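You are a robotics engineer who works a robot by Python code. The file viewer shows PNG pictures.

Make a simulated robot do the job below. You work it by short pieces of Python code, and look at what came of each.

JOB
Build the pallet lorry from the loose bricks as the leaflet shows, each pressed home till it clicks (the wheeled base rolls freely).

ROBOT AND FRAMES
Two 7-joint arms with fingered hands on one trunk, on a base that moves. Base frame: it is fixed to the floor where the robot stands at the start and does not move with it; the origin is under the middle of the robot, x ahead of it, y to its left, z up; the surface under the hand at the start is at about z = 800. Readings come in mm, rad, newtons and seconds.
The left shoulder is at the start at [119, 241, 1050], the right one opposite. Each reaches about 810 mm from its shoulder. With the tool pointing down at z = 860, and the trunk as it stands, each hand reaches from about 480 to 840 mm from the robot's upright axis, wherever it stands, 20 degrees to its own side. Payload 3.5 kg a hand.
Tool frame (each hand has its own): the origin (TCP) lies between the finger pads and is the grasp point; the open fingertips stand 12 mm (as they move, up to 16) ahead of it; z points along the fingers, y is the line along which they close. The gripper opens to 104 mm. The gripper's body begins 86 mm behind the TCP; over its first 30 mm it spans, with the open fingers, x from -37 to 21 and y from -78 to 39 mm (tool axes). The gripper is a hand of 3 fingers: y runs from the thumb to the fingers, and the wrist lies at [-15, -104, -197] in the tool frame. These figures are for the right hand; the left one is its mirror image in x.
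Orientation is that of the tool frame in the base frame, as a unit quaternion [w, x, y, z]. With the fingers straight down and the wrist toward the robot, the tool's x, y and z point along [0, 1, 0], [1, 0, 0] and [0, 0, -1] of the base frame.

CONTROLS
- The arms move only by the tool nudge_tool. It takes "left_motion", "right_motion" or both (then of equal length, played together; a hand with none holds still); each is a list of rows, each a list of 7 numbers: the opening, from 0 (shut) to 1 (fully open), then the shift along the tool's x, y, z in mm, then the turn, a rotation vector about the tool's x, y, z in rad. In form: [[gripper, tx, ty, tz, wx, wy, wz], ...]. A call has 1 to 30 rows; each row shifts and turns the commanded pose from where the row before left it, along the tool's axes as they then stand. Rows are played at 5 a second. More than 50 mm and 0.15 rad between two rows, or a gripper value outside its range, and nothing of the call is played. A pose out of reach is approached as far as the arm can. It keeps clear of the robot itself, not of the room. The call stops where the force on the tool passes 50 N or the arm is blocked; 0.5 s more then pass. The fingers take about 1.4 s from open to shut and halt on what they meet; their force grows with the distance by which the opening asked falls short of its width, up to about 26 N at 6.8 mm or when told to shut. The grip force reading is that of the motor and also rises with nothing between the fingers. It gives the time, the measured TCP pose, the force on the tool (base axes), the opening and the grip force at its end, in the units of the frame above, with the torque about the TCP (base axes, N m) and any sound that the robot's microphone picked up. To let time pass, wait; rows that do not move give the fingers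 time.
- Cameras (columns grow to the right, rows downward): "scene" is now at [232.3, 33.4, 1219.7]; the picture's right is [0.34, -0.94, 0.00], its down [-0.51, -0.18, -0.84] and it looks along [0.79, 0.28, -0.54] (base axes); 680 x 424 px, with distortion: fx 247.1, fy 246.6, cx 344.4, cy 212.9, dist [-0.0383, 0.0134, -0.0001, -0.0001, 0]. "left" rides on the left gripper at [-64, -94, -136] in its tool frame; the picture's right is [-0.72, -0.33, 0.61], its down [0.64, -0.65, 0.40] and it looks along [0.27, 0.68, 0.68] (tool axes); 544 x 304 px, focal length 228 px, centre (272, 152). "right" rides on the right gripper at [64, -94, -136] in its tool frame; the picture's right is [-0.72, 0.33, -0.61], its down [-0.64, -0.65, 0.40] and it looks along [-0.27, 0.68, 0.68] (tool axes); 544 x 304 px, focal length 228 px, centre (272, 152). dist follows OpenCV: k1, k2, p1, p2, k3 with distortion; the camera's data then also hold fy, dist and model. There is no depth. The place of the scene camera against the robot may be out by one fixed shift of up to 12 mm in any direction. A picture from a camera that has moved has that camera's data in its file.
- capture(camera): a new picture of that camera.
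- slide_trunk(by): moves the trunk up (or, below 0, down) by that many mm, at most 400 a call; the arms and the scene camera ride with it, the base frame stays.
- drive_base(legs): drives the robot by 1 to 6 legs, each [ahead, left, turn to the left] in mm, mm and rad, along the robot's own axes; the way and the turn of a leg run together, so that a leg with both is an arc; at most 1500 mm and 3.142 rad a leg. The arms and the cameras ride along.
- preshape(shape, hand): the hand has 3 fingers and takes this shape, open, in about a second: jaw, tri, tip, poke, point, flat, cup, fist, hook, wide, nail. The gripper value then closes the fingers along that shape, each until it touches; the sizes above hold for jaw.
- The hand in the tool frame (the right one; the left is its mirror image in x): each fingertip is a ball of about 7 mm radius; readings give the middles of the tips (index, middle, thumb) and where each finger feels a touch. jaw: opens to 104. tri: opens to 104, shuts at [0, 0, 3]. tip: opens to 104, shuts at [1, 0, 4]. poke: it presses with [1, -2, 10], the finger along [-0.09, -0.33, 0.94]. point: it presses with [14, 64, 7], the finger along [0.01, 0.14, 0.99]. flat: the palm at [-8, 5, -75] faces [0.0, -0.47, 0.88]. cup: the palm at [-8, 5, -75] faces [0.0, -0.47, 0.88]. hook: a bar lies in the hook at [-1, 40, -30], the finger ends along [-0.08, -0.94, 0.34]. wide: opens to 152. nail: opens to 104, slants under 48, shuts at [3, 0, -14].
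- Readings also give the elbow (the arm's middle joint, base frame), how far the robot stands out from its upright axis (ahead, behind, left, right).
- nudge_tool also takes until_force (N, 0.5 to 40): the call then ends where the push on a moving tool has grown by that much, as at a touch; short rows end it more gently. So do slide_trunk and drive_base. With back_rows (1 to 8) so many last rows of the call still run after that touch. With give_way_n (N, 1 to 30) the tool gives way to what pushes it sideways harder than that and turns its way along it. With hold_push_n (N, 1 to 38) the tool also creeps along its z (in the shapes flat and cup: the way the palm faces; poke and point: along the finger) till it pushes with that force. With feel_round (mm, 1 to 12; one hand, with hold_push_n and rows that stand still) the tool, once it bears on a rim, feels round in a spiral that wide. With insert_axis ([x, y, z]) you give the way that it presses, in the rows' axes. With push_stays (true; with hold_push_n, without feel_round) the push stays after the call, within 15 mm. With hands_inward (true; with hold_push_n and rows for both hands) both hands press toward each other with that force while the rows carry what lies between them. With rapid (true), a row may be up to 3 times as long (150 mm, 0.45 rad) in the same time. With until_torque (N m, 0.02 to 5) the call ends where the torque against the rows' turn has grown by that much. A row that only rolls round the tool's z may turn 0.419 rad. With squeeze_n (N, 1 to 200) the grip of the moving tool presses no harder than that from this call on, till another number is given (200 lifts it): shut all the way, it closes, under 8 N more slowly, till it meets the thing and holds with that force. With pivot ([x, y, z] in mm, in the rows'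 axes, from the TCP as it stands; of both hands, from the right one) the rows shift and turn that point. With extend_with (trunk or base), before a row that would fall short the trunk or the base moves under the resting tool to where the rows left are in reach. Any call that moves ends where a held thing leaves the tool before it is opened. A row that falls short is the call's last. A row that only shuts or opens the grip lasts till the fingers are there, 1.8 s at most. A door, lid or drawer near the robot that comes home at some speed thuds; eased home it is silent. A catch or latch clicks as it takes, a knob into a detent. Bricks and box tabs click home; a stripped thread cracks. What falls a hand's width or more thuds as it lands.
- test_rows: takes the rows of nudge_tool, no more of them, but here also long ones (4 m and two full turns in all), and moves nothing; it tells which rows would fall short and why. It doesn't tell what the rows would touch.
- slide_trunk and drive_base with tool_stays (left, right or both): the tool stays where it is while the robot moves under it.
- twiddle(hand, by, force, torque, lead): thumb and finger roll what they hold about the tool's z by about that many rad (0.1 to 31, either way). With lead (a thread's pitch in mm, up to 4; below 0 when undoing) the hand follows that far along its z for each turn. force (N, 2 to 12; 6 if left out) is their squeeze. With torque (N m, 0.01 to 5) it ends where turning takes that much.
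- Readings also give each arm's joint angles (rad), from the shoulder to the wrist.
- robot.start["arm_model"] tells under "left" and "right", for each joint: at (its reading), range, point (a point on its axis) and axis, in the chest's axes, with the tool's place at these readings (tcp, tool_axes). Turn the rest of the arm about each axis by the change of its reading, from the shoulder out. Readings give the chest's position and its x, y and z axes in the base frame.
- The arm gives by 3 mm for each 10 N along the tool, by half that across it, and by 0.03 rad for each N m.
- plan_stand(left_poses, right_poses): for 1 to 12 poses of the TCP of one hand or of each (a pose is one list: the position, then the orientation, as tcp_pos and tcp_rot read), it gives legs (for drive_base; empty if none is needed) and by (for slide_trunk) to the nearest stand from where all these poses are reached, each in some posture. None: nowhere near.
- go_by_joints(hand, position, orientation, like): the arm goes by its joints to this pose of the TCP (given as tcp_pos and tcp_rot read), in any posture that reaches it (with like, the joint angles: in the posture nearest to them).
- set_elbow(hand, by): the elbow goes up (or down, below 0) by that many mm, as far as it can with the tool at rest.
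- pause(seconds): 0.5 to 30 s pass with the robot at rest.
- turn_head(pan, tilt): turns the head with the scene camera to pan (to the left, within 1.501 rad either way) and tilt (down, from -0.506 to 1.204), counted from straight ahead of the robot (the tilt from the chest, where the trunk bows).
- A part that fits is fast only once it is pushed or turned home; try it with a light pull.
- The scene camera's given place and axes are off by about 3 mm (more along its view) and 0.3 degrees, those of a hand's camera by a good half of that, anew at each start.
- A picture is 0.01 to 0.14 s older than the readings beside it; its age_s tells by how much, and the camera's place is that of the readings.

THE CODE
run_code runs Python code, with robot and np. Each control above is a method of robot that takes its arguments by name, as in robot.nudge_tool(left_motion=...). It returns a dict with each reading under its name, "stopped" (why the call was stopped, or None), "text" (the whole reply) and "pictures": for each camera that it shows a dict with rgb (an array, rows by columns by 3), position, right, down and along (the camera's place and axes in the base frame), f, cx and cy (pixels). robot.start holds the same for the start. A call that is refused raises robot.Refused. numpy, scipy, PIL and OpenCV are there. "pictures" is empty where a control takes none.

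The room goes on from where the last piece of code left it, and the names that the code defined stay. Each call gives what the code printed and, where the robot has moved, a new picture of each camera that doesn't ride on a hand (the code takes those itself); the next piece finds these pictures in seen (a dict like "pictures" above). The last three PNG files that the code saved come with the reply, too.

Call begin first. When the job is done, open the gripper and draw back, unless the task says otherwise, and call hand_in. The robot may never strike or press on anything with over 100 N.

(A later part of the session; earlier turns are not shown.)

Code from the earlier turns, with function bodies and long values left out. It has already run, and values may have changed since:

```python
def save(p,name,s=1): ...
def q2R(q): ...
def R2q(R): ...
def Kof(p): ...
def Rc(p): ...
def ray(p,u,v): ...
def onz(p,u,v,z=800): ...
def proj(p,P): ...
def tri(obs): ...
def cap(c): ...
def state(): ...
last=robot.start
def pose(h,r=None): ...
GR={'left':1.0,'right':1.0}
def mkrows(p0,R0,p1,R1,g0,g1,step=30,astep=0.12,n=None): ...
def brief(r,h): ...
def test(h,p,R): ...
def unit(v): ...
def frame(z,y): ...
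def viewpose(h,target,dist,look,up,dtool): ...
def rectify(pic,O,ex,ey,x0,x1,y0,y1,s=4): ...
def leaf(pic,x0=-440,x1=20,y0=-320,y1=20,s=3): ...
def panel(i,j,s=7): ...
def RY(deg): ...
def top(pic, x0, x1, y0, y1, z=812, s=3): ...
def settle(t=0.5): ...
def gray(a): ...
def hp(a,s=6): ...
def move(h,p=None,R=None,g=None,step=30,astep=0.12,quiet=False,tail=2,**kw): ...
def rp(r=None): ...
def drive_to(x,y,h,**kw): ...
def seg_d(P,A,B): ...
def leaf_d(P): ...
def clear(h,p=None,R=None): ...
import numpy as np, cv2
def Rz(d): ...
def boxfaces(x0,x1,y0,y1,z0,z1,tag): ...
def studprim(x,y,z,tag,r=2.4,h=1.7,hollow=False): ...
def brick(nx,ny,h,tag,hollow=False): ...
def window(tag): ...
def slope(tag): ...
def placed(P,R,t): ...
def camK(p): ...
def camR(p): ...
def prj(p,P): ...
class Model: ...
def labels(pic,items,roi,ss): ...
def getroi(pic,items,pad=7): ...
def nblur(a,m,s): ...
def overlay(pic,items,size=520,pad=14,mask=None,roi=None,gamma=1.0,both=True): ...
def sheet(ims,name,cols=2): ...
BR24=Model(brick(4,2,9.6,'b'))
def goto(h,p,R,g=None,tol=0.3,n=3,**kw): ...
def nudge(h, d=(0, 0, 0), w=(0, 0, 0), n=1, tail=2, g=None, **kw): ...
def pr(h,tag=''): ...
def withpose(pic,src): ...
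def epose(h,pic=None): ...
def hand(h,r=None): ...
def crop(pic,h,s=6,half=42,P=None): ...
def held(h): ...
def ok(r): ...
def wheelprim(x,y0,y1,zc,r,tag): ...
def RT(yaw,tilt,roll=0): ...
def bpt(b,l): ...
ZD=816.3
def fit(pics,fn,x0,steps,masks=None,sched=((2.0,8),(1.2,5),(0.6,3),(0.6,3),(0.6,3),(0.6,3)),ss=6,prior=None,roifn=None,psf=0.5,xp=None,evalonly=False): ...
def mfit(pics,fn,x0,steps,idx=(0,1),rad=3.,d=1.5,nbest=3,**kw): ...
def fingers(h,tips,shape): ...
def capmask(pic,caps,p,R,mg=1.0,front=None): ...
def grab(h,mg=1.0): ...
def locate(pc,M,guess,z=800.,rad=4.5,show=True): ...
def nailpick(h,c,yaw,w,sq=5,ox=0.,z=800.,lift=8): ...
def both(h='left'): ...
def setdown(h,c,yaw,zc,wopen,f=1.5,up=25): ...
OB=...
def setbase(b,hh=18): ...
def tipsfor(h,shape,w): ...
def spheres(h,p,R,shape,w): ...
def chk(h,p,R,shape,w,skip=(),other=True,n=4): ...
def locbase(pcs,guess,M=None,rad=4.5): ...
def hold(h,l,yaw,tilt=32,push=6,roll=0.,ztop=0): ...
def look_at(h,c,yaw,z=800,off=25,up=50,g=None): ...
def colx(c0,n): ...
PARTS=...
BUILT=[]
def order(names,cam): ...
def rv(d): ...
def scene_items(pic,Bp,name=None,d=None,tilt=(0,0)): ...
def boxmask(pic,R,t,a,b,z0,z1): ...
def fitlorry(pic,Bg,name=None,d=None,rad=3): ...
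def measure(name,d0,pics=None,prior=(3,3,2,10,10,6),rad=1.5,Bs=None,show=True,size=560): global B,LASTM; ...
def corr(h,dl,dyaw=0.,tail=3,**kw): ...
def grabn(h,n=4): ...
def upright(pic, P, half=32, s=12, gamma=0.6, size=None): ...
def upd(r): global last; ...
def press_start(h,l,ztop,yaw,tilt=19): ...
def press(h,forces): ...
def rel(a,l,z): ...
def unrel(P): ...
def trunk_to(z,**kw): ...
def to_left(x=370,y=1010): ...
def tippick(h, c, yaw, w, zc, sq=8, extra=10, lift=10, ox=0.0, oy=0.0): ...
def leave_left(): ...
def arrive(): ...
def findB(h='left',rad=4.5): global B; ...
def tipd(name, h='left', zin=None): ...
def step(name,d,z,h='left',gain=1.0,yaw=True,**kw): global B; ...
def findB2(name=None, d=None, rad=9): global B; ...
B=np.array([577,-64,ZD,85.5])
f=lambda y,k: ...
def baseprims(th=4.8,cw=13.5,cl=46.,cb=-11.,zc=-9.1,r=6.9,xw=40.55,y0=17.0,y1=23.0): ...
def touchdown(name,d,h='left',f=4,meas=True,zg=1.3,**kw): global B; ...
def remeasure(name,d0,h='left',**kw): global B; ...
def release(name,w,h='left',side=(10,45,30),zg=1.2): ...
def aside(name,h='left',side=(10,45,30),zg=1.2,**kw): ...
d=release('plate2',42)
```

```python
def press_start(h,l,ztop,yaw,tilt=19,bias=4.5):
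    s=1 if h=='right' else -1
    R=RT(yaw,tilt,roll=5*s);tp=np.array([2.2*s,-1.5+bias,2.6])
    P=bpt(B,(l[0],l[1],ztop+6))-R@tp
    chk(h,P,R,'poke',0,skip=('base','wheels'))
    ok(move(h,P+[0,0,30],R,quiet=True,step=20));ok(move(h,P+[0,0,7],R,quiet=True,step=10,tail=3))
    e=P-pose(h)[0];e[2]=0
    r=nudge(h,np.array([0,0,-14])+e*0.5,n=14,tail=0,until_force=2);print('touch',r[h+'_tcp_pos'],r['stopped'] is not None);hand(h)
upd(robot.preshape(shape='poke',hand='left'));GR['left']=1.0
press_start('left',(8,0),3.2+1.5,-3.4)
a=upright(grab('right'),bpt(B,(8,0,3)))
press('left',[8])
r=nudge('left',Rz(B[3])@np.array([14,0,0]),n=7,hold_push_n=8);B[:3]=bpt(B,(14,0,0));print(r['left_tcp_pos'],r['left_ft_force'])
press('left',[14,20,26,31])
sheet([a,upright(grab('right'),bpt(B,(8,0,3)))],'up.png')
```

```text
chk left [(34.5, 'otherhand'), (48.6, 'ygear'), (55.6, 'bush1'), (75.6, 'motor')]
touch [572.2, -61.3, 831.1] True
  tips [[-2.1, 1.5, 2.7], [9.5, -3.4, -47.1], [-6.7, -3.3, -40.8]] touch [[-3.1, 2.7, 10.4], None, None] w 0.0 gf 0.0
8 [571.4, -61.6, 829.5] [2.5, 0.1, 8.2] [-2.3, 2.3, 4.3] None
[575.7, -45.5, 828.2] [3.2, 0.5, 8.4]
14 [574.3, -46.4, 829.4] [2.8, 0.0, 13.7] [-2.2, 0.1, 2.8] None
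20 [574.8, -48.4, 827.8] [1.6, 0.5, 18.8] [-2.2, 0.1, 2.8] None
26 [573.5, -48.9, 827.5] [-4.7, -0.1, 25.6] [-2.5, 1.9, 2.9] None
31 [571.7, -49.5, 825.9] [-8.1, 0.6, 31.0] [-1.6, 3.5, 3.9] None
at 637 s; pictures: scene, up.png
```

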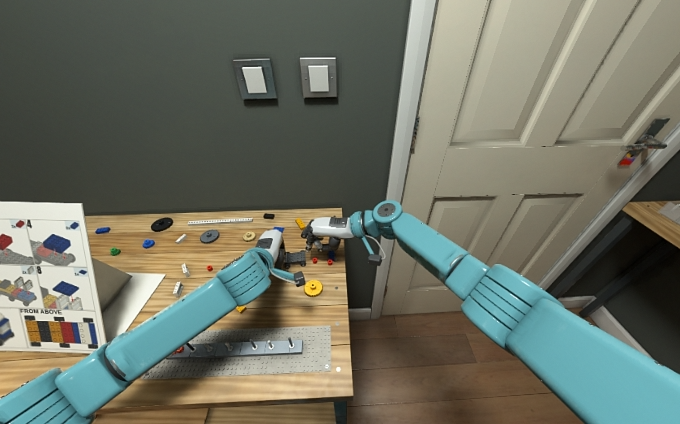

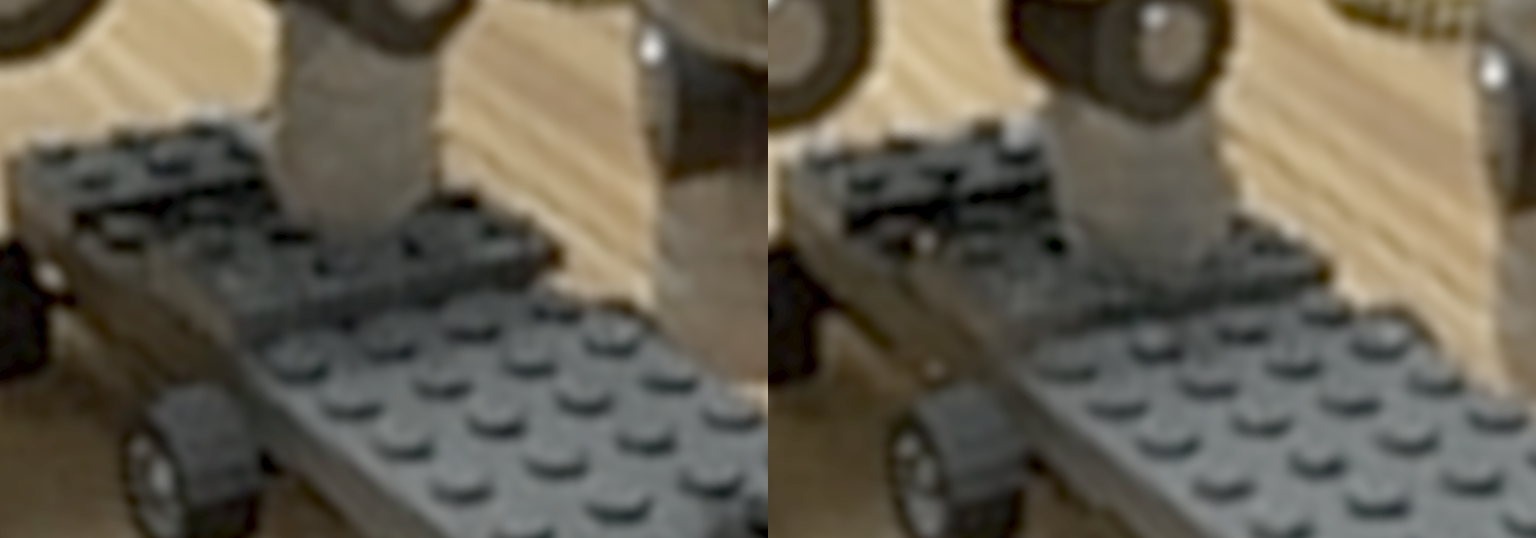

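```python
def lift_look(name,h='left',zg=0.4):
    ok(nudge(h,(0,0,12),n=6,tail=0));ok(nudge(h,(0,0,15),n=2,tail=0));return aside(name,h,zg=zg)
d=lift_look('plate2')
press_start('left',(8,6.5),3.2+0.5,-3.4)
press('left',[12,20,26,31])
```

```text
lorry by left [576.04 -56.89 816.02  86.2 ] [0.04 0.02 0.07 0.03] [0.638]
  lorry by right [574.87 -53.21 815.74  86.31] [0.11 0.18 0.1  0.07] [0.582]
  part plate2 d [ 0.03 -0.    0.47  1.13 -0.96  0.03] sd [0.03 0.04 0.05 0.17 0.3  0.14] [0.527, 0.448]
chk left [(50.8, 'otherhand'), (53.2, 'ygear'), (69.9, 'bush1'), (71.3, 'motor')]
touch [568.8, -44.5, 828.9] True
  tips [[-2.3, -1.7, 2.6], [9.5, -3.4, -47.1], [-6.7, -3.3, -40.8]] touch [[-2.8, 0.1, 8.9], None, None] w 0.0 gf 0.1
12 [568.5, -44.4, 828.5] [-1.5, -1.2, 11.9] [-2.1, 1.4, 3.0] None
20 [567.2, -46.3, 828.6] [-2.9, 0.0, 20.4] [-2.0, 0.1, 2.8] None
   !!! 651.7 heard: click
26 [566.6, -46.9, 827.0] [-3.4, 0.5, 25.3] [-2.0, 0.1, 2.8] None
at 652 s; pictures: scene, ov.png
```

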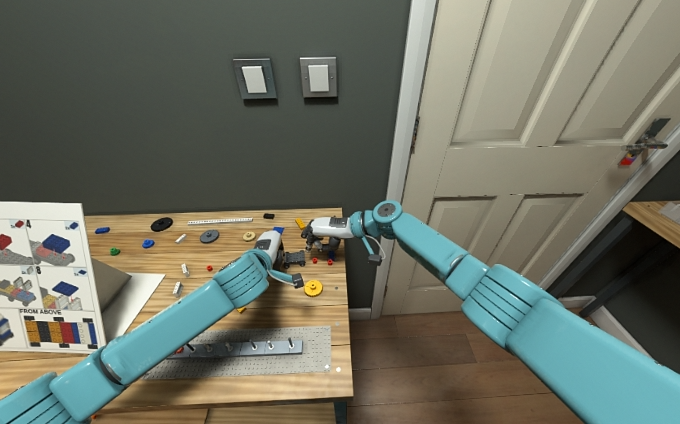

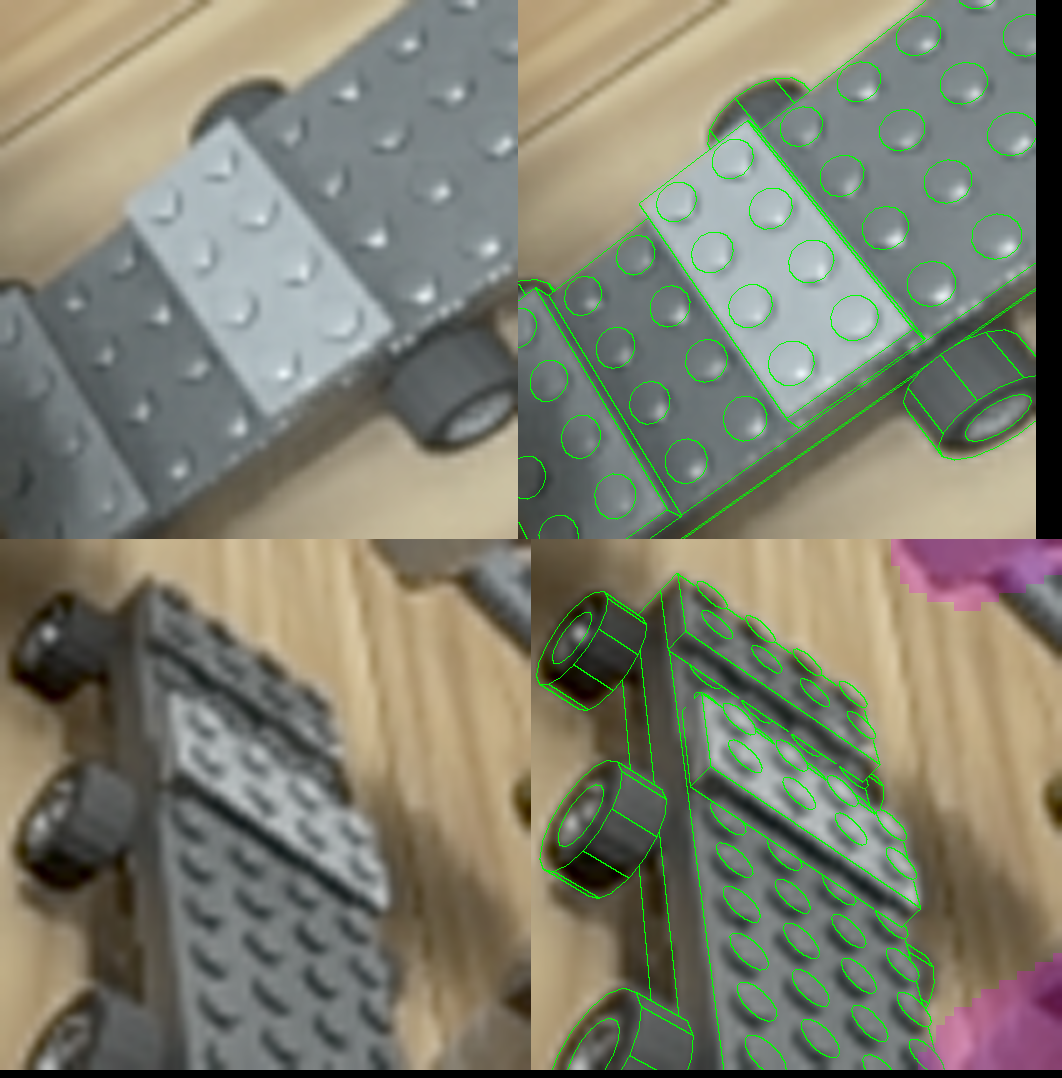

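```python
d=lift_look('plate2',zg=0.1);BUILT.append('plate2')
ok(move('left',(570,60,870),RY(15),quiet=True))
upd(robot.preshape(shape='tip',hand='left'));GR['left']=28/104
pl=look_at('left',(528,137),23,off=10,up=55)
c,im=locate(pl,BR24,[528,137,113]);sheet([im],'up.png')
chk('left',(c[0],c[1],810.6),RY(c[2]-90),'tip',28,skip=('red',));clear('left',(c[0],c[1],810.6),RY(c[2]-90))
```

```text
lorry by left [576.77 -54.84 815.62  86.49] [0.04 0.02 0.07 0.03] [0.633]
  lorry by right [575.16 -51.94 815.78  86.47] [0.13 0.2  0.11 0.08] [0.608]
  part plate2 d [ 0.04  0.03  0.03 -0.51 -0.43  0.28] sd [0.03 0.04 0.05 0.17 0.32 0.14] [0.541, 0.47]
left (wall,leaflet) {'tcp': (323, 158), 'wrist': (418, 185), 'cam': (367, 227), 'fore': (487, 175), 'elbow': (626, 240)}
loc [525.63 135.94 112.12] [0.05 0.06 0.29] [0.508]
chk left [(12.2, 'bplate'), (27.4, 'bush3'), (39.8, 'win1'), (48.7, 'win2')]
left (wall,leaflet) {'tcp': (318, 184), 'wrist': (414, 185), 'cam': (364, 239), 'fore': (485, 167), 'elbow': (626, 240)}
at 659 s; pictures: scene, ov.png, up.png
```

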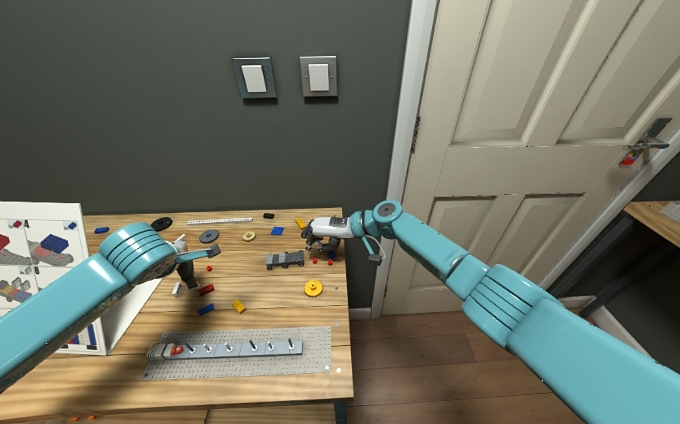

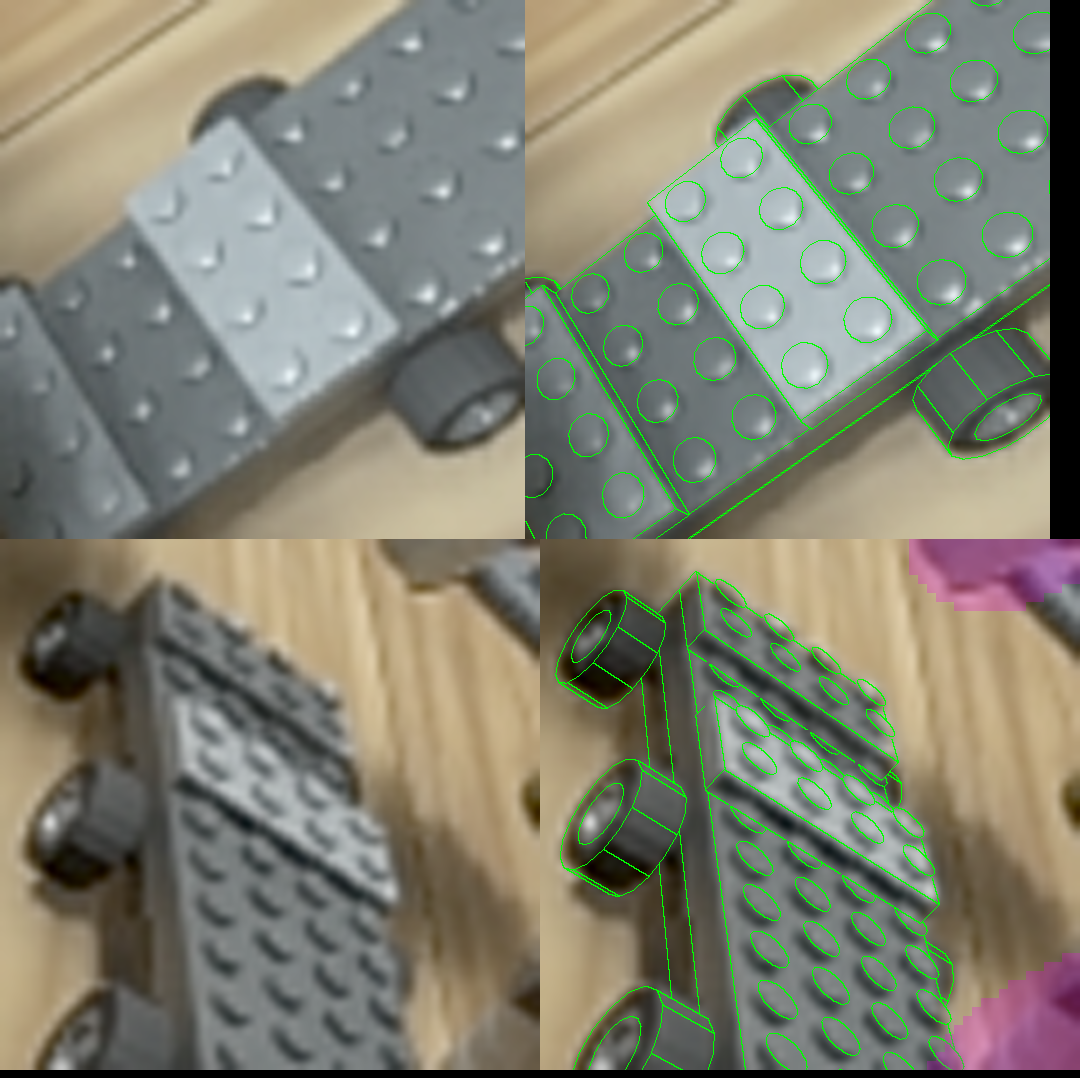

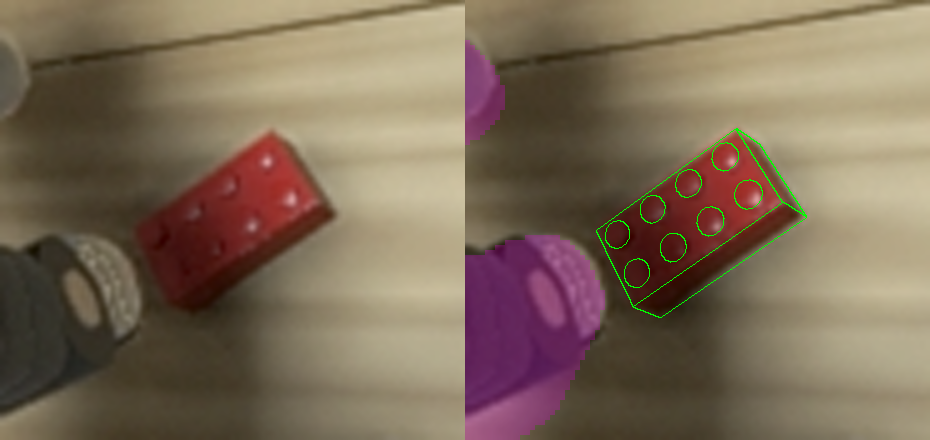

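```python
def tippick(h,c,yaw,w,zc,sq=8,extra=10,lift=10,ox=0.,oy=None):
    if oy is None: oy=1.5 if h=='left' else 0.
    R=RY(yaw);p=np.array([c[0],c[1],zc+3.4])-R@np.array([ox,-0.4+oy,0])
    ok(move(h,p+[0,0,32],R,g=(w+extra)/104,quiet=True,tail=3))
    ok(move(h,p+[0,0,14],R,quiet=True,tail=3,step=10));e1=p+[0,0,14]-pose(h)[0]
    r=nudge(h,np.array([0,0,-14])+e1*0.5,n=7,tail=2,until_force=3)
    if r['stopped']:
        print('touched',r[h+'_tcp_pos']);hand(h)
        if r[h+'_tcp_pos'][2]>p[2]+2.5: raise Exception('touched on the way down')
        nudge(h,(0,0,0.6))
    print('at',last[h+'_tcp_pos'],'want',p)
    GR[h]=0.
    r=upd(robot.nudge_tool(**{h+'_motion':[[0,0,0,0,0,0,0]]*3},squeeze_n=sq));print('shut',r[h+'_tcp_pos'],r[h+'_ft_force'],r['stopped']);hand(h)
    if lift: r=nudge(h,(0,0,lift),n=max(1,int(lift/6)));print('lift',r[h+'_tcp_pos'],r['stopped']);hand(h)
    return r
tippick('left',c,c[2]-90,16,807.0,lift=20);del OB['red']
ok(move('left',(545,60,832),RY(45),step=15,astep=0.1,quiet=True));hand('left')
chk('left',(545,60,810.4),RY(45),'tip',28)
setdown('left',(545,60),45,810.4,28,f=2,up=35)
pl=look_at('left',(545,60),-45,g=43/104,off=20,up=55)
c,im=locate(pl,BR24,[545,60,-45]);sheet([im],'up.png')
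chk('left',(c[0],c[1],810.6),RY(c[2]),'tip',43);clear('left',(c[0],c[1],810.6),RY(c[2]))
```

```text
at [524.4, 135.5, 813.1] want [524.61 135.52 810.4 ]
shut [523.9, 135.6, 813.3] [0.2, 0.0, 1.6] None
  tips [[-0.6, 11.8, 4.2], [8.7, -4.0, -48.0], [-0.3, -15.4, 3.0]] touch [[-1.2, 8.8, 6.9], None, [-0.8, -9.8, 3.8]] w 11.6 gf 7.8
lift [525.1, 134.4, 830.9] None
  tips [[-0.9, 10.7, 4.8], [8.0, -3.0, -58.2], [-0.3, -15.4, 3.0]] touch [[-1.2, 6.8, 4.2], None, [-0.8, -9.3, 3.0]] w 9.7 gf 7.7
  tips [[-0.9, 10.7, 4.8], [7.8, -1.3, -58.5], [-0.3, -15.4, 3.0]] touch [[-1.1, 7.0, 4.4], None, [-1.3, -8.6, 3.2]] w 9.8 gf 8.0
chk left [(36.6, 'y24'), (46.9, 'wheels'), (48.3, 'otherhand'), (51.0, 'bush3')]
down [546.4, 61.2, 812.9] True
  tips [[-0.1, 22.3, 3.4], [8.6, -3.8, -48.8], [0.2, -22.6, 2.9]] touch None w 29.5 gf 0.0
left (wall,leaflet) {'tcp': (274, 235), 'wrist': (351, 115), 'cam': (388, 189), 'fore': (434, 119), 'elbow': (600, 231)}
loc [544.39  59.49 -42.61] [0.04 0.04 0.19] [0.434]
chk left [(31.6, 'base'), (32.7, 'wheels'), (35.3, 'y24'), (38.1, 'bplate')]
left (wall,leaflet) {'tcp': (287, 257), 'wrist': (366, 137), 'cam': (400, 212), 'fore': (444, 125), 'elbow': (600, 231)}
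at 677 s; pictures: scene, up.png
```

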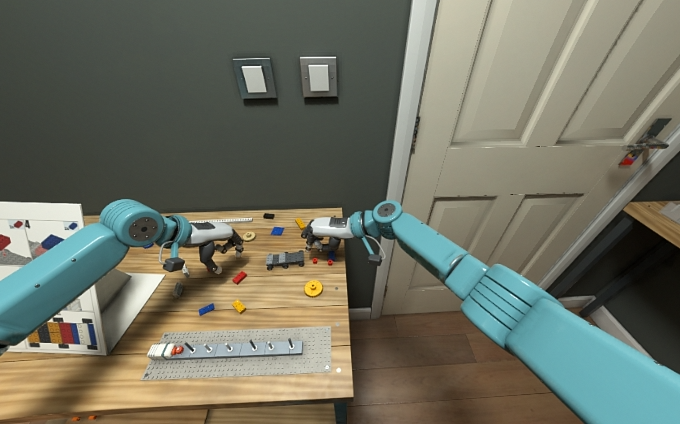

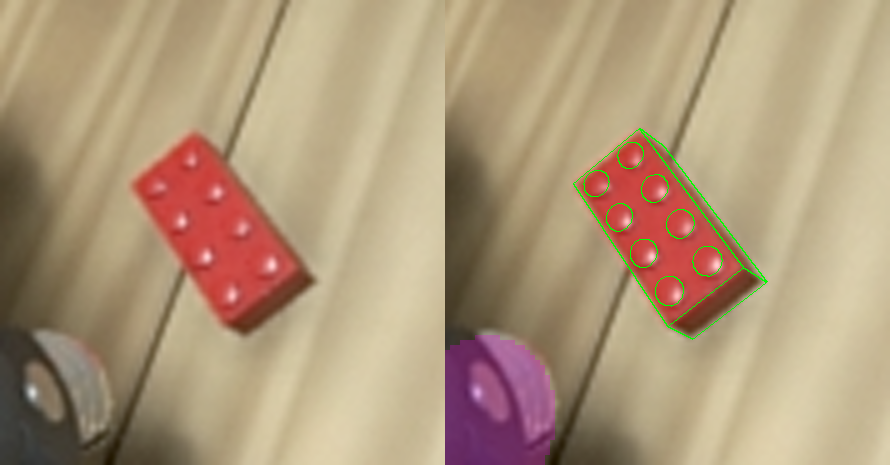

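```python
tippick('left',c,c[2],32,808.3,lift=30,sq=10)
def hover(name,h='left',zin=8.0,z=9,dl=(0,0),yaw=None,prior=(3,3,2,6,12,6),rad=3):
    c=np.array(PARTS[name][2],float)
    if yaw is None: yaw=B[3]-90 if np.sin(np.radians(B[3]))>0 else B[3]+90
    R=RY(yaw);t=last[h+'_touch'];tc=(np.array(t[0])+np.array(t[2]))/2
    bias=np.array([-1.5,2.2,0]) if h=='left' else np.zeros(3)
    p=bpt(B,c+[dl[0],dl[1],z+zin])-R@(tc+bias)
    top_=max([PARTS[n][2][2]+PARTS[n][3][2] for n in BUILT])
    zs=max(p[2]+8,ZD+top_+zin+tc[2]+8)
    p0=pose(h)[0]
    if p0[2]<zs-2: ok(move(h,np.r_[p0[:2],zs],None,quiet=True,tail=0,step=12))
    chk(h,p,R,last[h+'_shape'],last[h+'_grip_width'],skip=('base','wheels'))
    ok(move(h,np.r_[p[:2],zs],R,step=12,astep=0.1,quiet=True));ok(move(h,p,R,step=5,tail=3,quiet=True));hand(h)
    return remeasure(name,[dl[0],dl[1],z,0,0,0],h,prior=prior,rad=rad)
ok(nudge('right',Rz(B[3])@np.array([-8,0,0]),tail=1))
d=hover('red')
```

```text
touched [543.4, 60.5, 811.9]
  tips [[0.0, 27.4, 4.1], [9.2, -3.4, -47.3], [0.3, -29.0, 3.3]] touch [[-3.0, 31.4, 11.8], None, None] w 42.3 gf 0.1
at [543.5, 60.5, 812.0] want [543.58  60.23 811.7 ]
shut [543.5, 60.5, 812.0] [-0.2, 0.9, 0.6] None
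  tips [[-0.7, 19.8, 4.1], [8.0, -3.6, -48.6], [-0.5, -21.9, 3.0]] touch [[-1.0, 16.1, 4.9], None, [0.4, -15.5, 2.5]] w 29.3 gf 10.0
lift [543.8, 61.2, 843.8] None
  tips [[-0.1, 19.4, 3.7], [8.2, -3.4, -57.9], [-0.5, -21.9, 3.0]] touch [[-0.6, 16.3, 3.9], None, [0.1, -15.9, 2.7]] w 27.3 gf 10.0
chk left [(44.3, 'otherhand'), (56.3, 'ygear'), (60.5, 'bush1'), (82.5, 'p44')]
  tips [[-0.1, 19.4, 3.7], [9.1, -1.6, -58.4], [1.3, -21.3, 3.2]] touch [[0.0, 16.1, 3.9], None, [0.9, -16.6, 3.4]] w 26.9 gf 10.1
  lorry by left [576.11 -54.95 815.98  86.2 ] [0.08 0.06 0.16 0.06] [0.685]
  lorry by right [576.3  -52.45 816.54  86.13] [0.16 0.27 0.15 0.1 ] [0.68]
  part red d [ 2.43 -1.17  7.91 -0.37  2.1  -1.47] sd [0.09 0.12 0.07 0.32 0.4  0.33] [0.622, 0.384]
at 689 s; pictures: scene, ov.png
```

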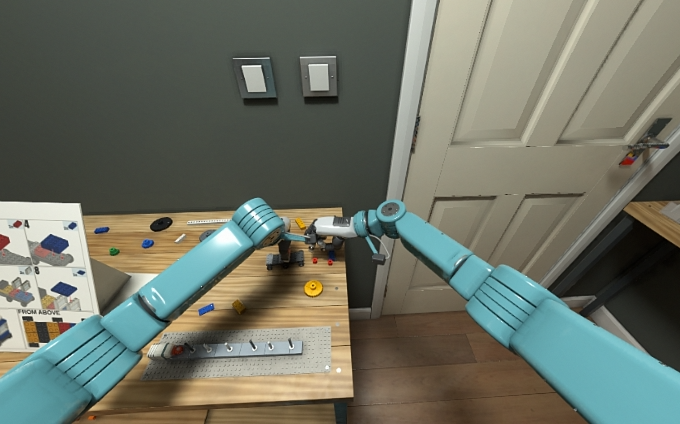

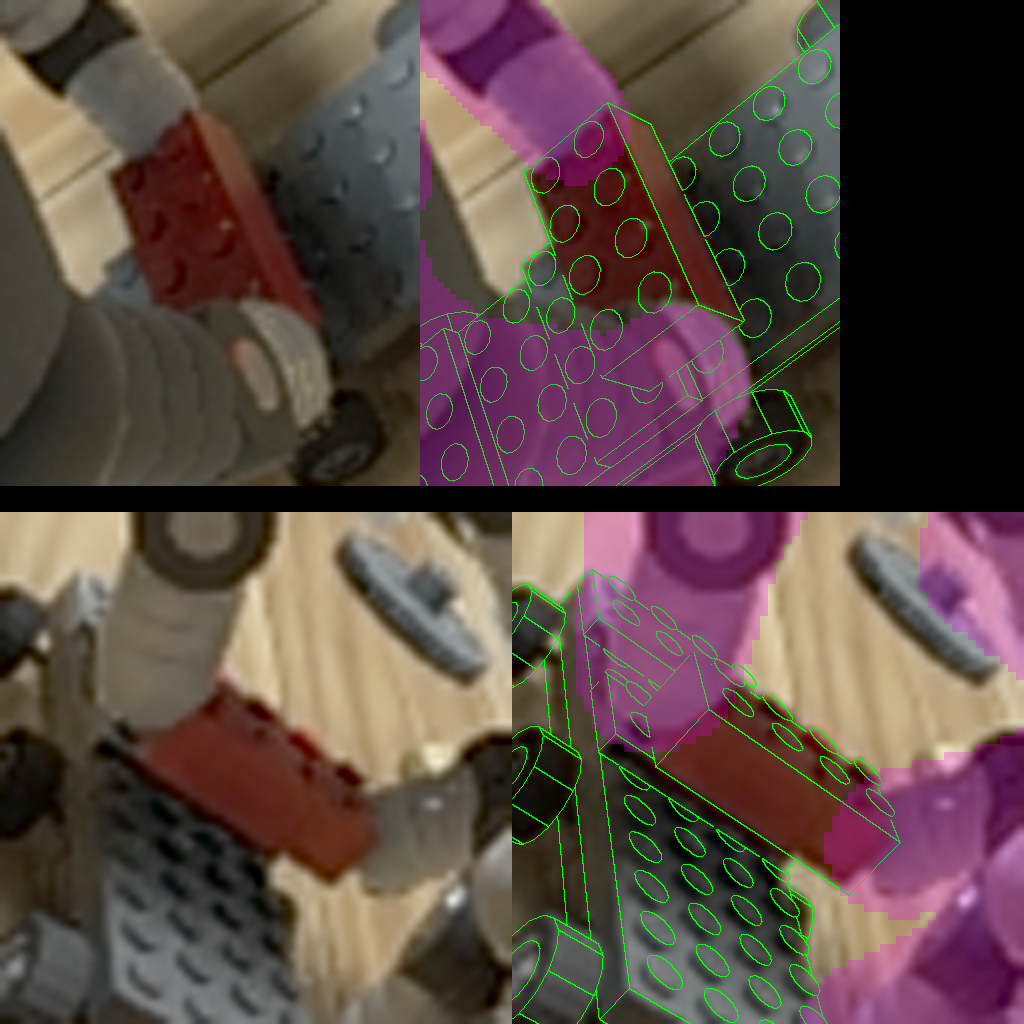

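```python
def step(name,d,z,h='left',xy=(0,0),yaw=True,**kw):
    dy=-d[5]*0.7 if yaw and abs(d[5])>0.8 else 0.
    r=corr(h,(xy[0]-d[0],xy[1]-d[1],0),dyaw=dy,tail=1,until_force=3)
    if not r['stopped'] and abs(z-d[2])>0.2: r=corr(h,(0,0,z-d[2]),n=2,until_force=2.5)
    print(r[h+'_tcp_pos'],r[h+'_ft_force'],r['stopped']);hand(h)
    if r['stopped']: settle()
    kw.setdefault('prior',(3,3,2,3,6,3))
    return remeasure(name,[xy[0],xy[1],z,d[3],d[4],0],h,**kw)
d=step('red',d,2.8,xy=(-1.0,0))
```

```text
[575.3, -64.6, 832.4] [0.4, -0.3, -0.7] None
  tips [[-0.1, 19.4, 3.7], [9.1, -1.6, -58.4], [0.2, -21.1, 2.8]] touch [[0.3, 16.1, 4.0], None, [-0.7, -16.0, 3.0]] w 26.9 gf 9.6
  lorry by left [577.34 -55.71 816.65  86.26] [0.1  0.07 0.18 0.06] [0.707]
  lorry by right [576.09 -53.   816.79  86.03] [0.16 0.26 0.16 0.11] [0.666]
  part red d [-0.85 -0.02  3.31  0.69  2.43  1.04] sd [0.09 0.16 0.1  0.53 0.59 0.35] [0.636, 0.557]
at 691 s; pictures: scene, ov.png
```

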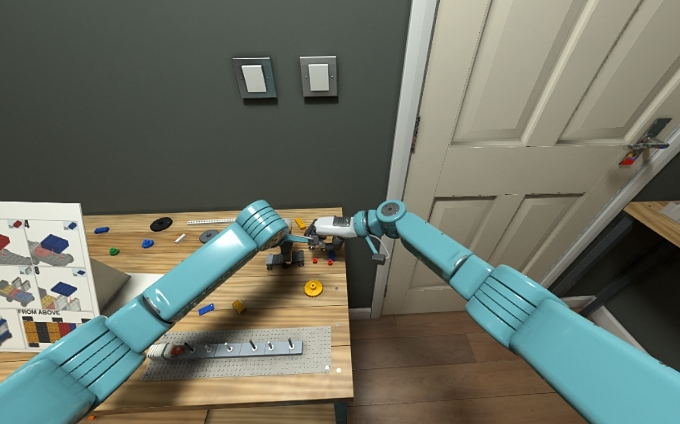

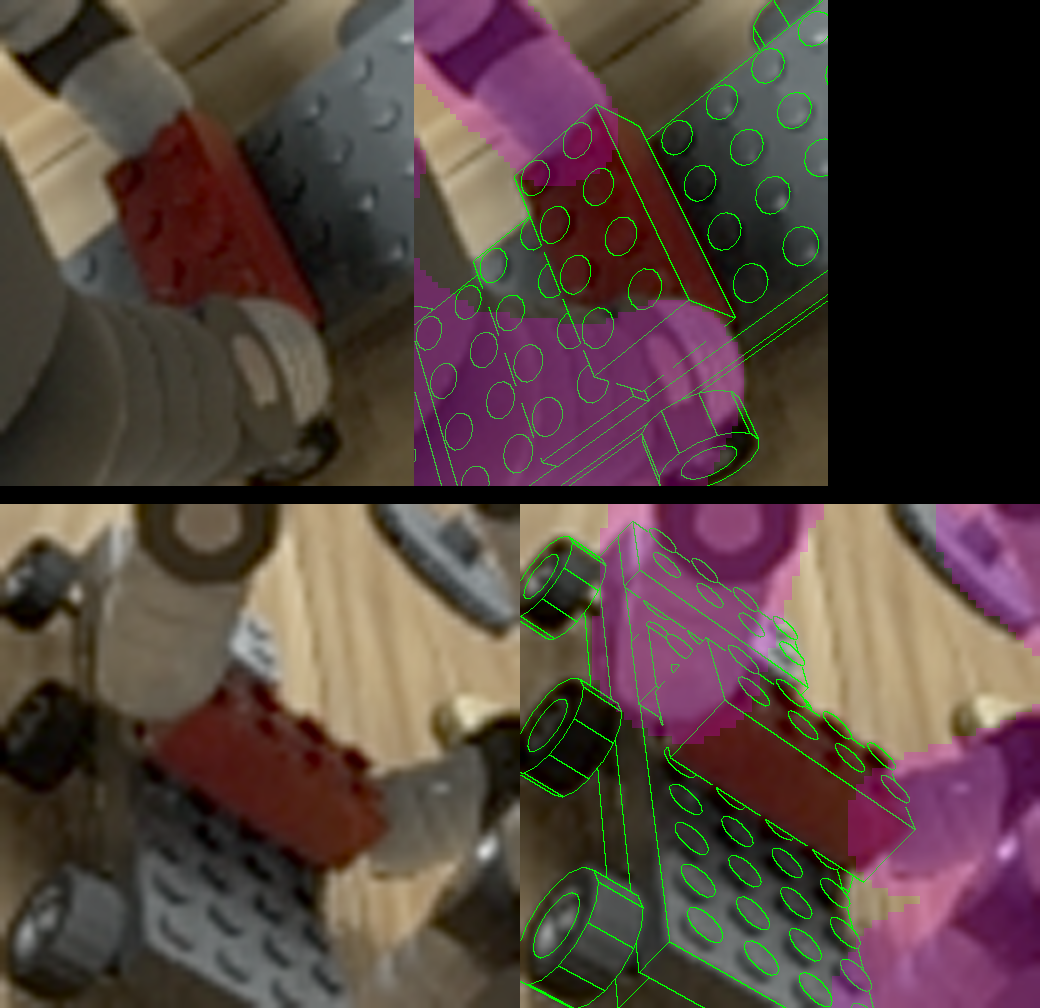

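```python
corr('left',(0,0,-0.7),tail=1)
d[2]=2.6;d[0]=-1.0
d=touchdown('red',d,f=5)
```

```text
touch [575.3, -63.4, 829.7] [-0.6, 0.1, 1.1] True
push [574.8, -64.6, 827.7] [-0.4, 0.2, 5.1] None
  tips [[-0.1, 19.4, 3.7], [9.1, -1.6, -58.4], [0.2, -22.0, 2.8]] touch [[-0.4, 15.9, 4.2], None, [-0.4, -16.2, 2.9]] w 26.9 gf 10.3
  lorry by left [576.37 -55.52 815.47  86.2 ] [0.1  0.06 0.18 0.07] [0.725]
  lorry by right [576.27 -53.2  816.55  86.01] [0.17 0.26 0.15 0.11] [0.635]
  part red d [0.02 0.54 1.45 1.05 1.93 1.39] sd [0.09 0.18 0.11 0.56 0.64 0.32] [0.663, 0.505]
at 696 s; pictures: scene, ov.png
```

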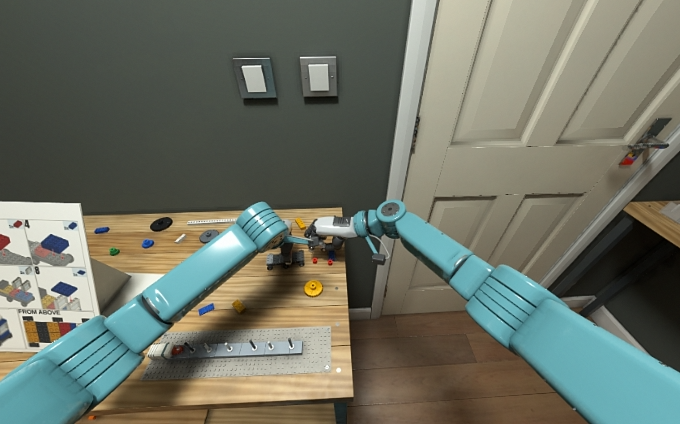

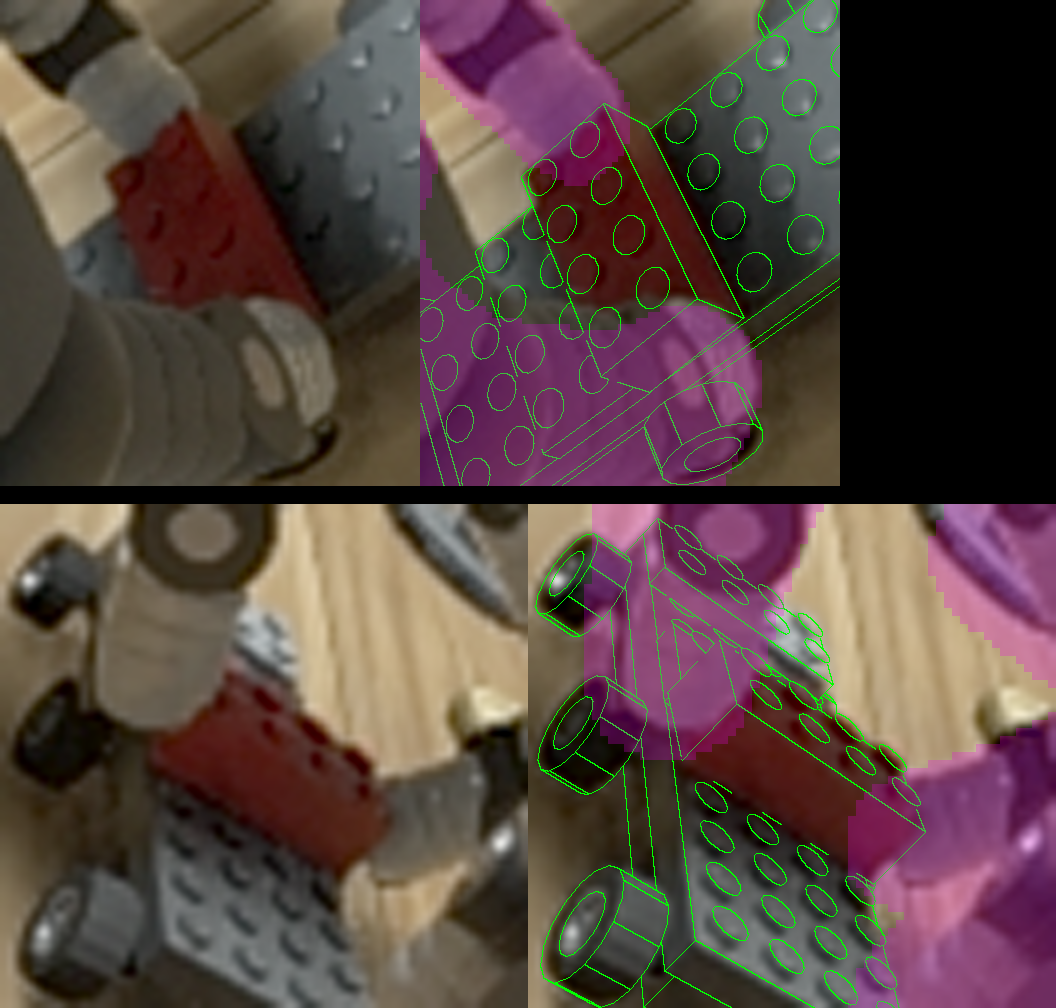

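```python
d=release('red',43)
```

```text
tips [[-0.2, 28.7, 3.8], [9.6, -2.3, -47.9], [0.4, -29.2, 2.3]] touch None w 43.5 gf 0.1
  lorry by left [578.25 -55.84 816.59  86.44] [0.03 0.02 0.08 0.04] [0.616]
  lorry by right [576.27 -52.44 816.16  86.4 ] [0.13 0.2  0.11 0.08] [0.592]
  part red d [-0.1   0.78  1.68  0.83 -0.56  1.07] sd [0.04 0.04 0.05 0.22 0.31 0.13] [0.522, 0.433]
at 701 s; pictures: scene, ov.png
```

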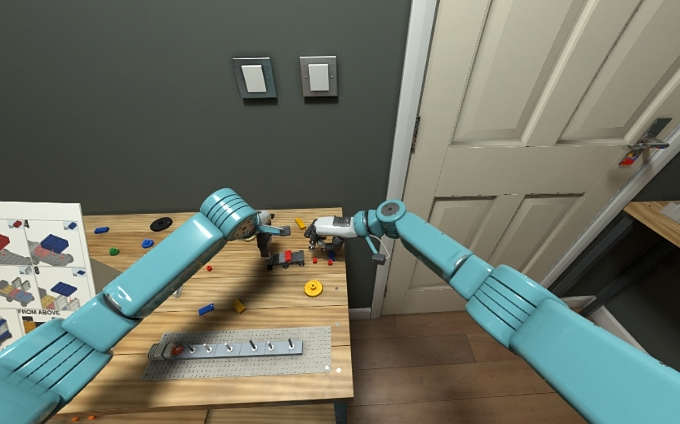

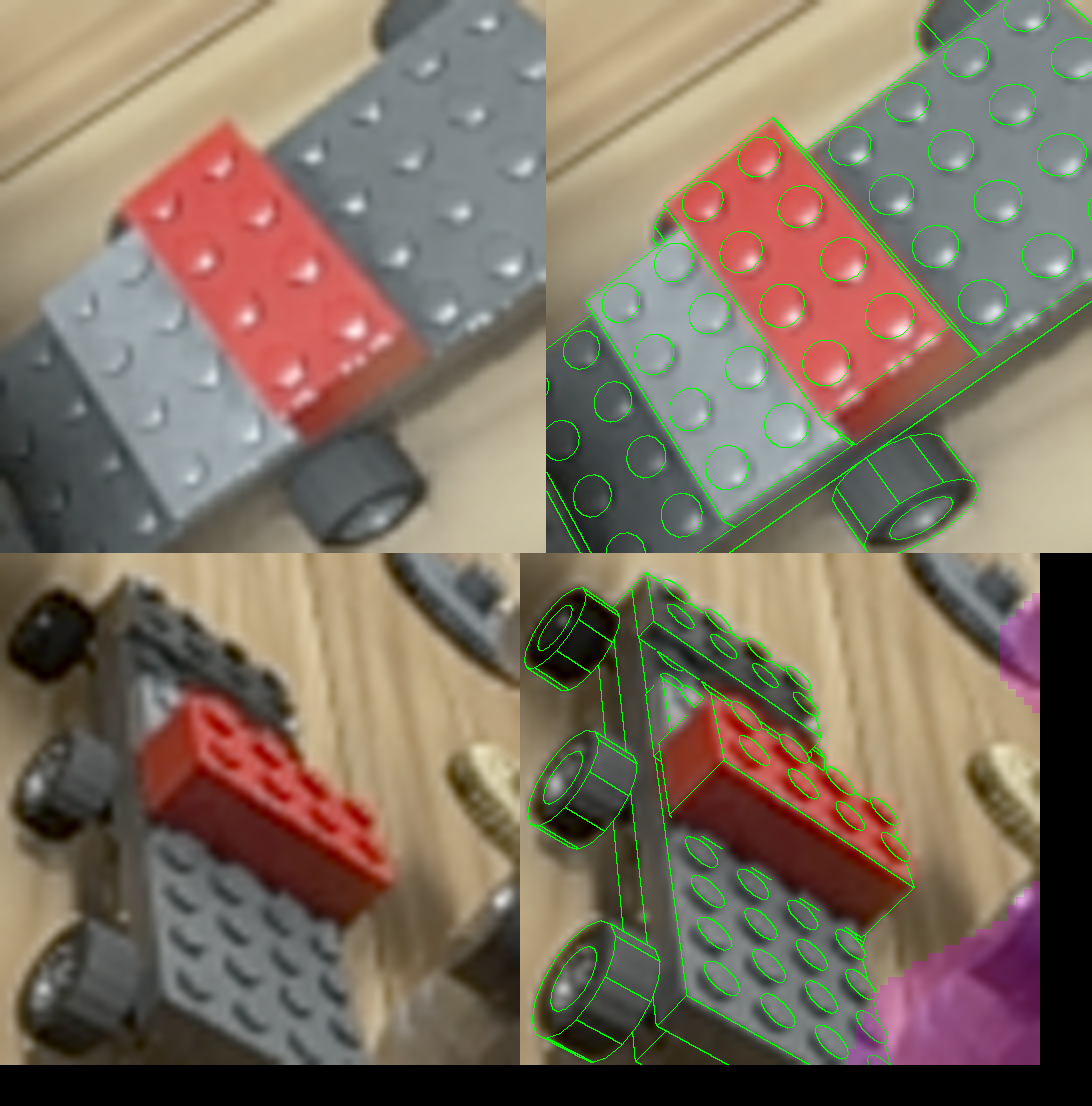

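```python
upd(robot.preshape(shape='poke',hand='left'));GR['left']=1.0
press_start('left',(-8,1.5),9.6+1.7,-3.6)
def rlook(name,d0,**kw):
    pc=grabn('right',3);x,sd,co=fitlorry(pc,B,name,np.array(d0,float))
    kw.setdefault('prior',(0.3,2,1,3,1,1))
    return measure(name,d0,pics=[pc],Bs=[x],**kw)[0]
d=rlook('red',d,show=False)
r=nudge('left',Rz(B[3])@np.array([0,-1.5,0]),n=6,hold_push_n=4);print(r['left_tcp_pos'],r['left_ft_force']);hand('left')
d=rlook('red',d)
```

```text
chk left [(42.6, 'otherhand'), (53.9, 'ygear'), (57.8, 'bush1'), (81.9, 'motor')]
touch [571.8, -61.0, 838.2] True
  tips [[-1.8, 0.7, 2.9], [8.6, -3.8, -47.3], [-6.0, -3.3, -41.8]] touch [[-2.8, 1.8, 10.6], None, None] w 0.0 gf 0.0
  part red d [-0.04  1.39  1.8   1.2  -0.41  1.74] sd [0.28 0.19 0.14 0.49 0.71 0.7 ] [0.508]
[572.8, -61.2, 838.3] [-0.4, 0.1, 3.2]
  tips [[-1.6, 2.3, 3.0], [8.6, -3.8, -47.3], [-6.0, -3.3, -41.8]] touch [[-0.7, 4.4, 11.6], None, None] w 0.0 gf 0.1
  part red d [-0.03  1.42  1.81  1.19  0.19  1.91] sd [0.28 0.21 0.17 0.45 0.72 0.7 ] [0.478]
at 710 s; pictures: scene, ov.png
```

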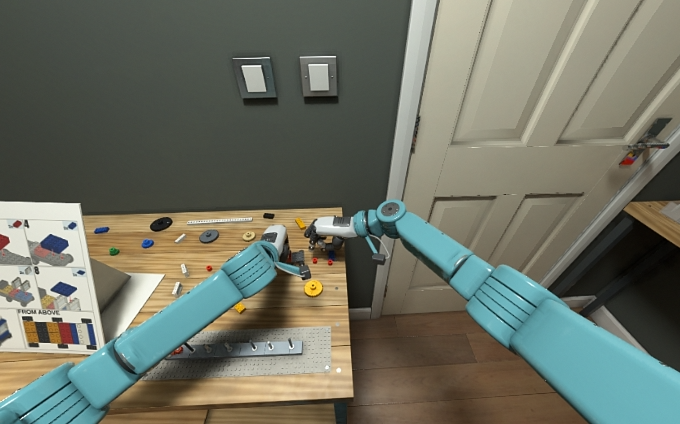

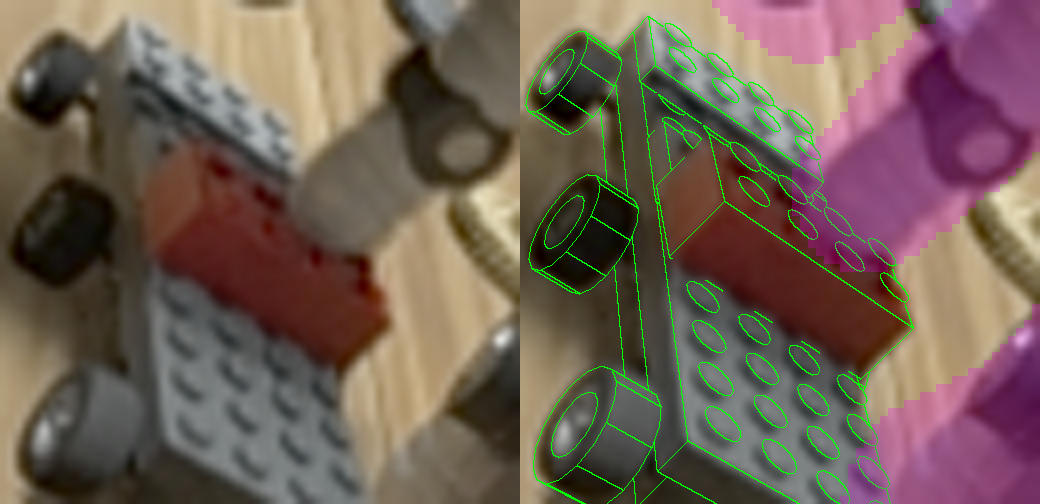

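```python
for i in range(4):
    r=nudge('left',Rz(B[3])@np.array([0,-1.2,0]),n=4,hold_push_n=4);print(r['left_tcp_pos'],r['left_ft_force'],r['left_fingertips'][0])
    d=rlook('red',d)
    if d[1]<0.85 or d[2]<1.45: break
```

```text
[574.7, -60.8, 835.8] [-1.8, 0.3, 5.2] [-4.1, -9.5, -1.4]
  part red d [ 0.03  1.95  2.09 -2.34  0.68  1.93] sd [0.29 0.39 0.26 1.05 0.92 0.95] [0.786]
[574.3, -61.1, 835.3] [-1.7, -0.3, 2.4] [-3.5, -9.2, -1.7]
  part red d [ 0.06  1.79  2.19 -3.36  0.92  1.88] sd [0.29 0.37 0.25 1.09 0.93 0.93] [0.789]
[573.9, -60.9, 836.4] [-2.1, -1.3, 3.7] [-3.8, -8.9, -0.7]
  part red d [ 0.11  4.79  1.9  -3.26  1.43  1.6 ] sd [0.29 0.35 0.25 1.01 0.91 0.92] [0.794]
[577.9, -61.5, 836.0] [-1.6, 0.3, 3.7] [-3.8, -8.8, -1.0]
  part red d [ 0.37  8.57  1.11 -0.12  2.25  3.08] sd [0.26 0.2  0.15 0.6  0.68 0.64] [0.543]
at 717 s; pictures: scene, ov.png
```

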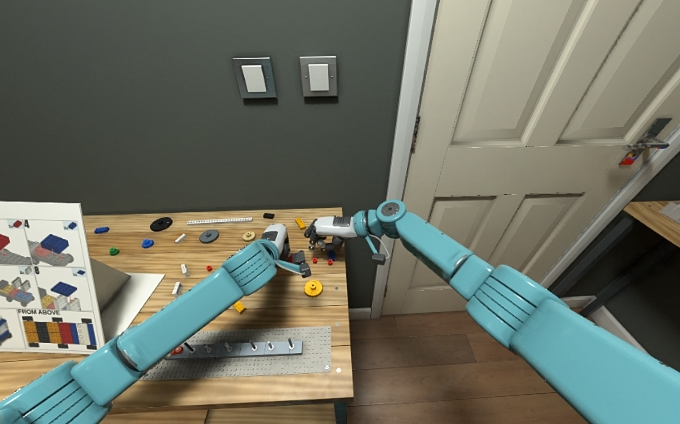

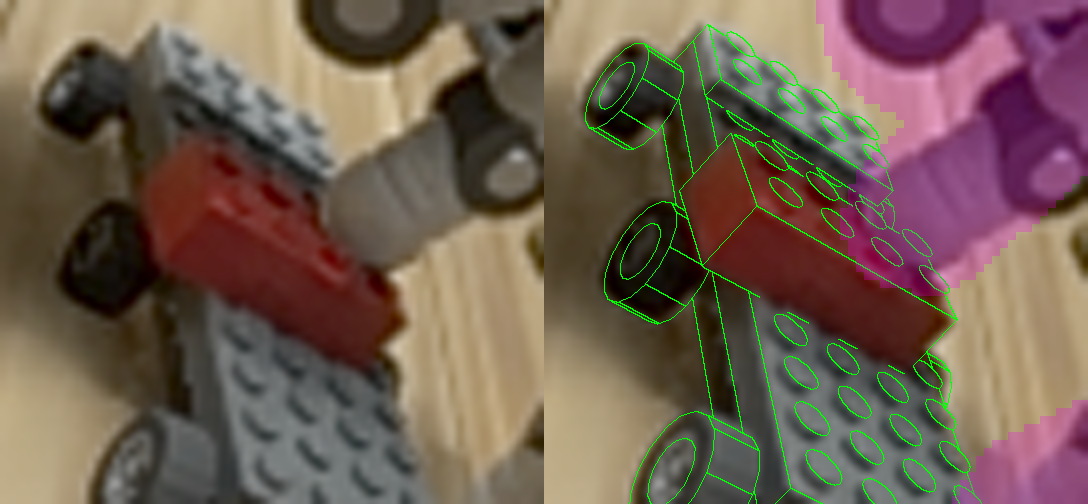

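```python
ok(nudge('left',(0,0,12),n=6,tail=0));ok(nudge('left',(0,0,15),n=2,tail=0))
ok(move('left',bpt(B,(-8,0,10))+[10,45,30],RY(-3.6),quiet=True,tail=3,step=20))
d=remeasure('red',[0,8,1.5,0,0,0],prior=(3,3,1,3,3,3))
```

```text
lorry by left [573.6  -58.38 816.19  91.35] [0.11 0.05 0.2  0.1 ] [0.893]
  lorry by right [574.99 -53.75 815.52  92.26] [0.22 0.34 0.19 0.14] [0.759]
  part red d [-0.11  7.69  1.37  1.43  0.12  2.25] sd [0.06 0.04 0.06 0.23 0.36 0.12] [0.551, 0.591]
at 721 s; pictures: scene, ov.png
```

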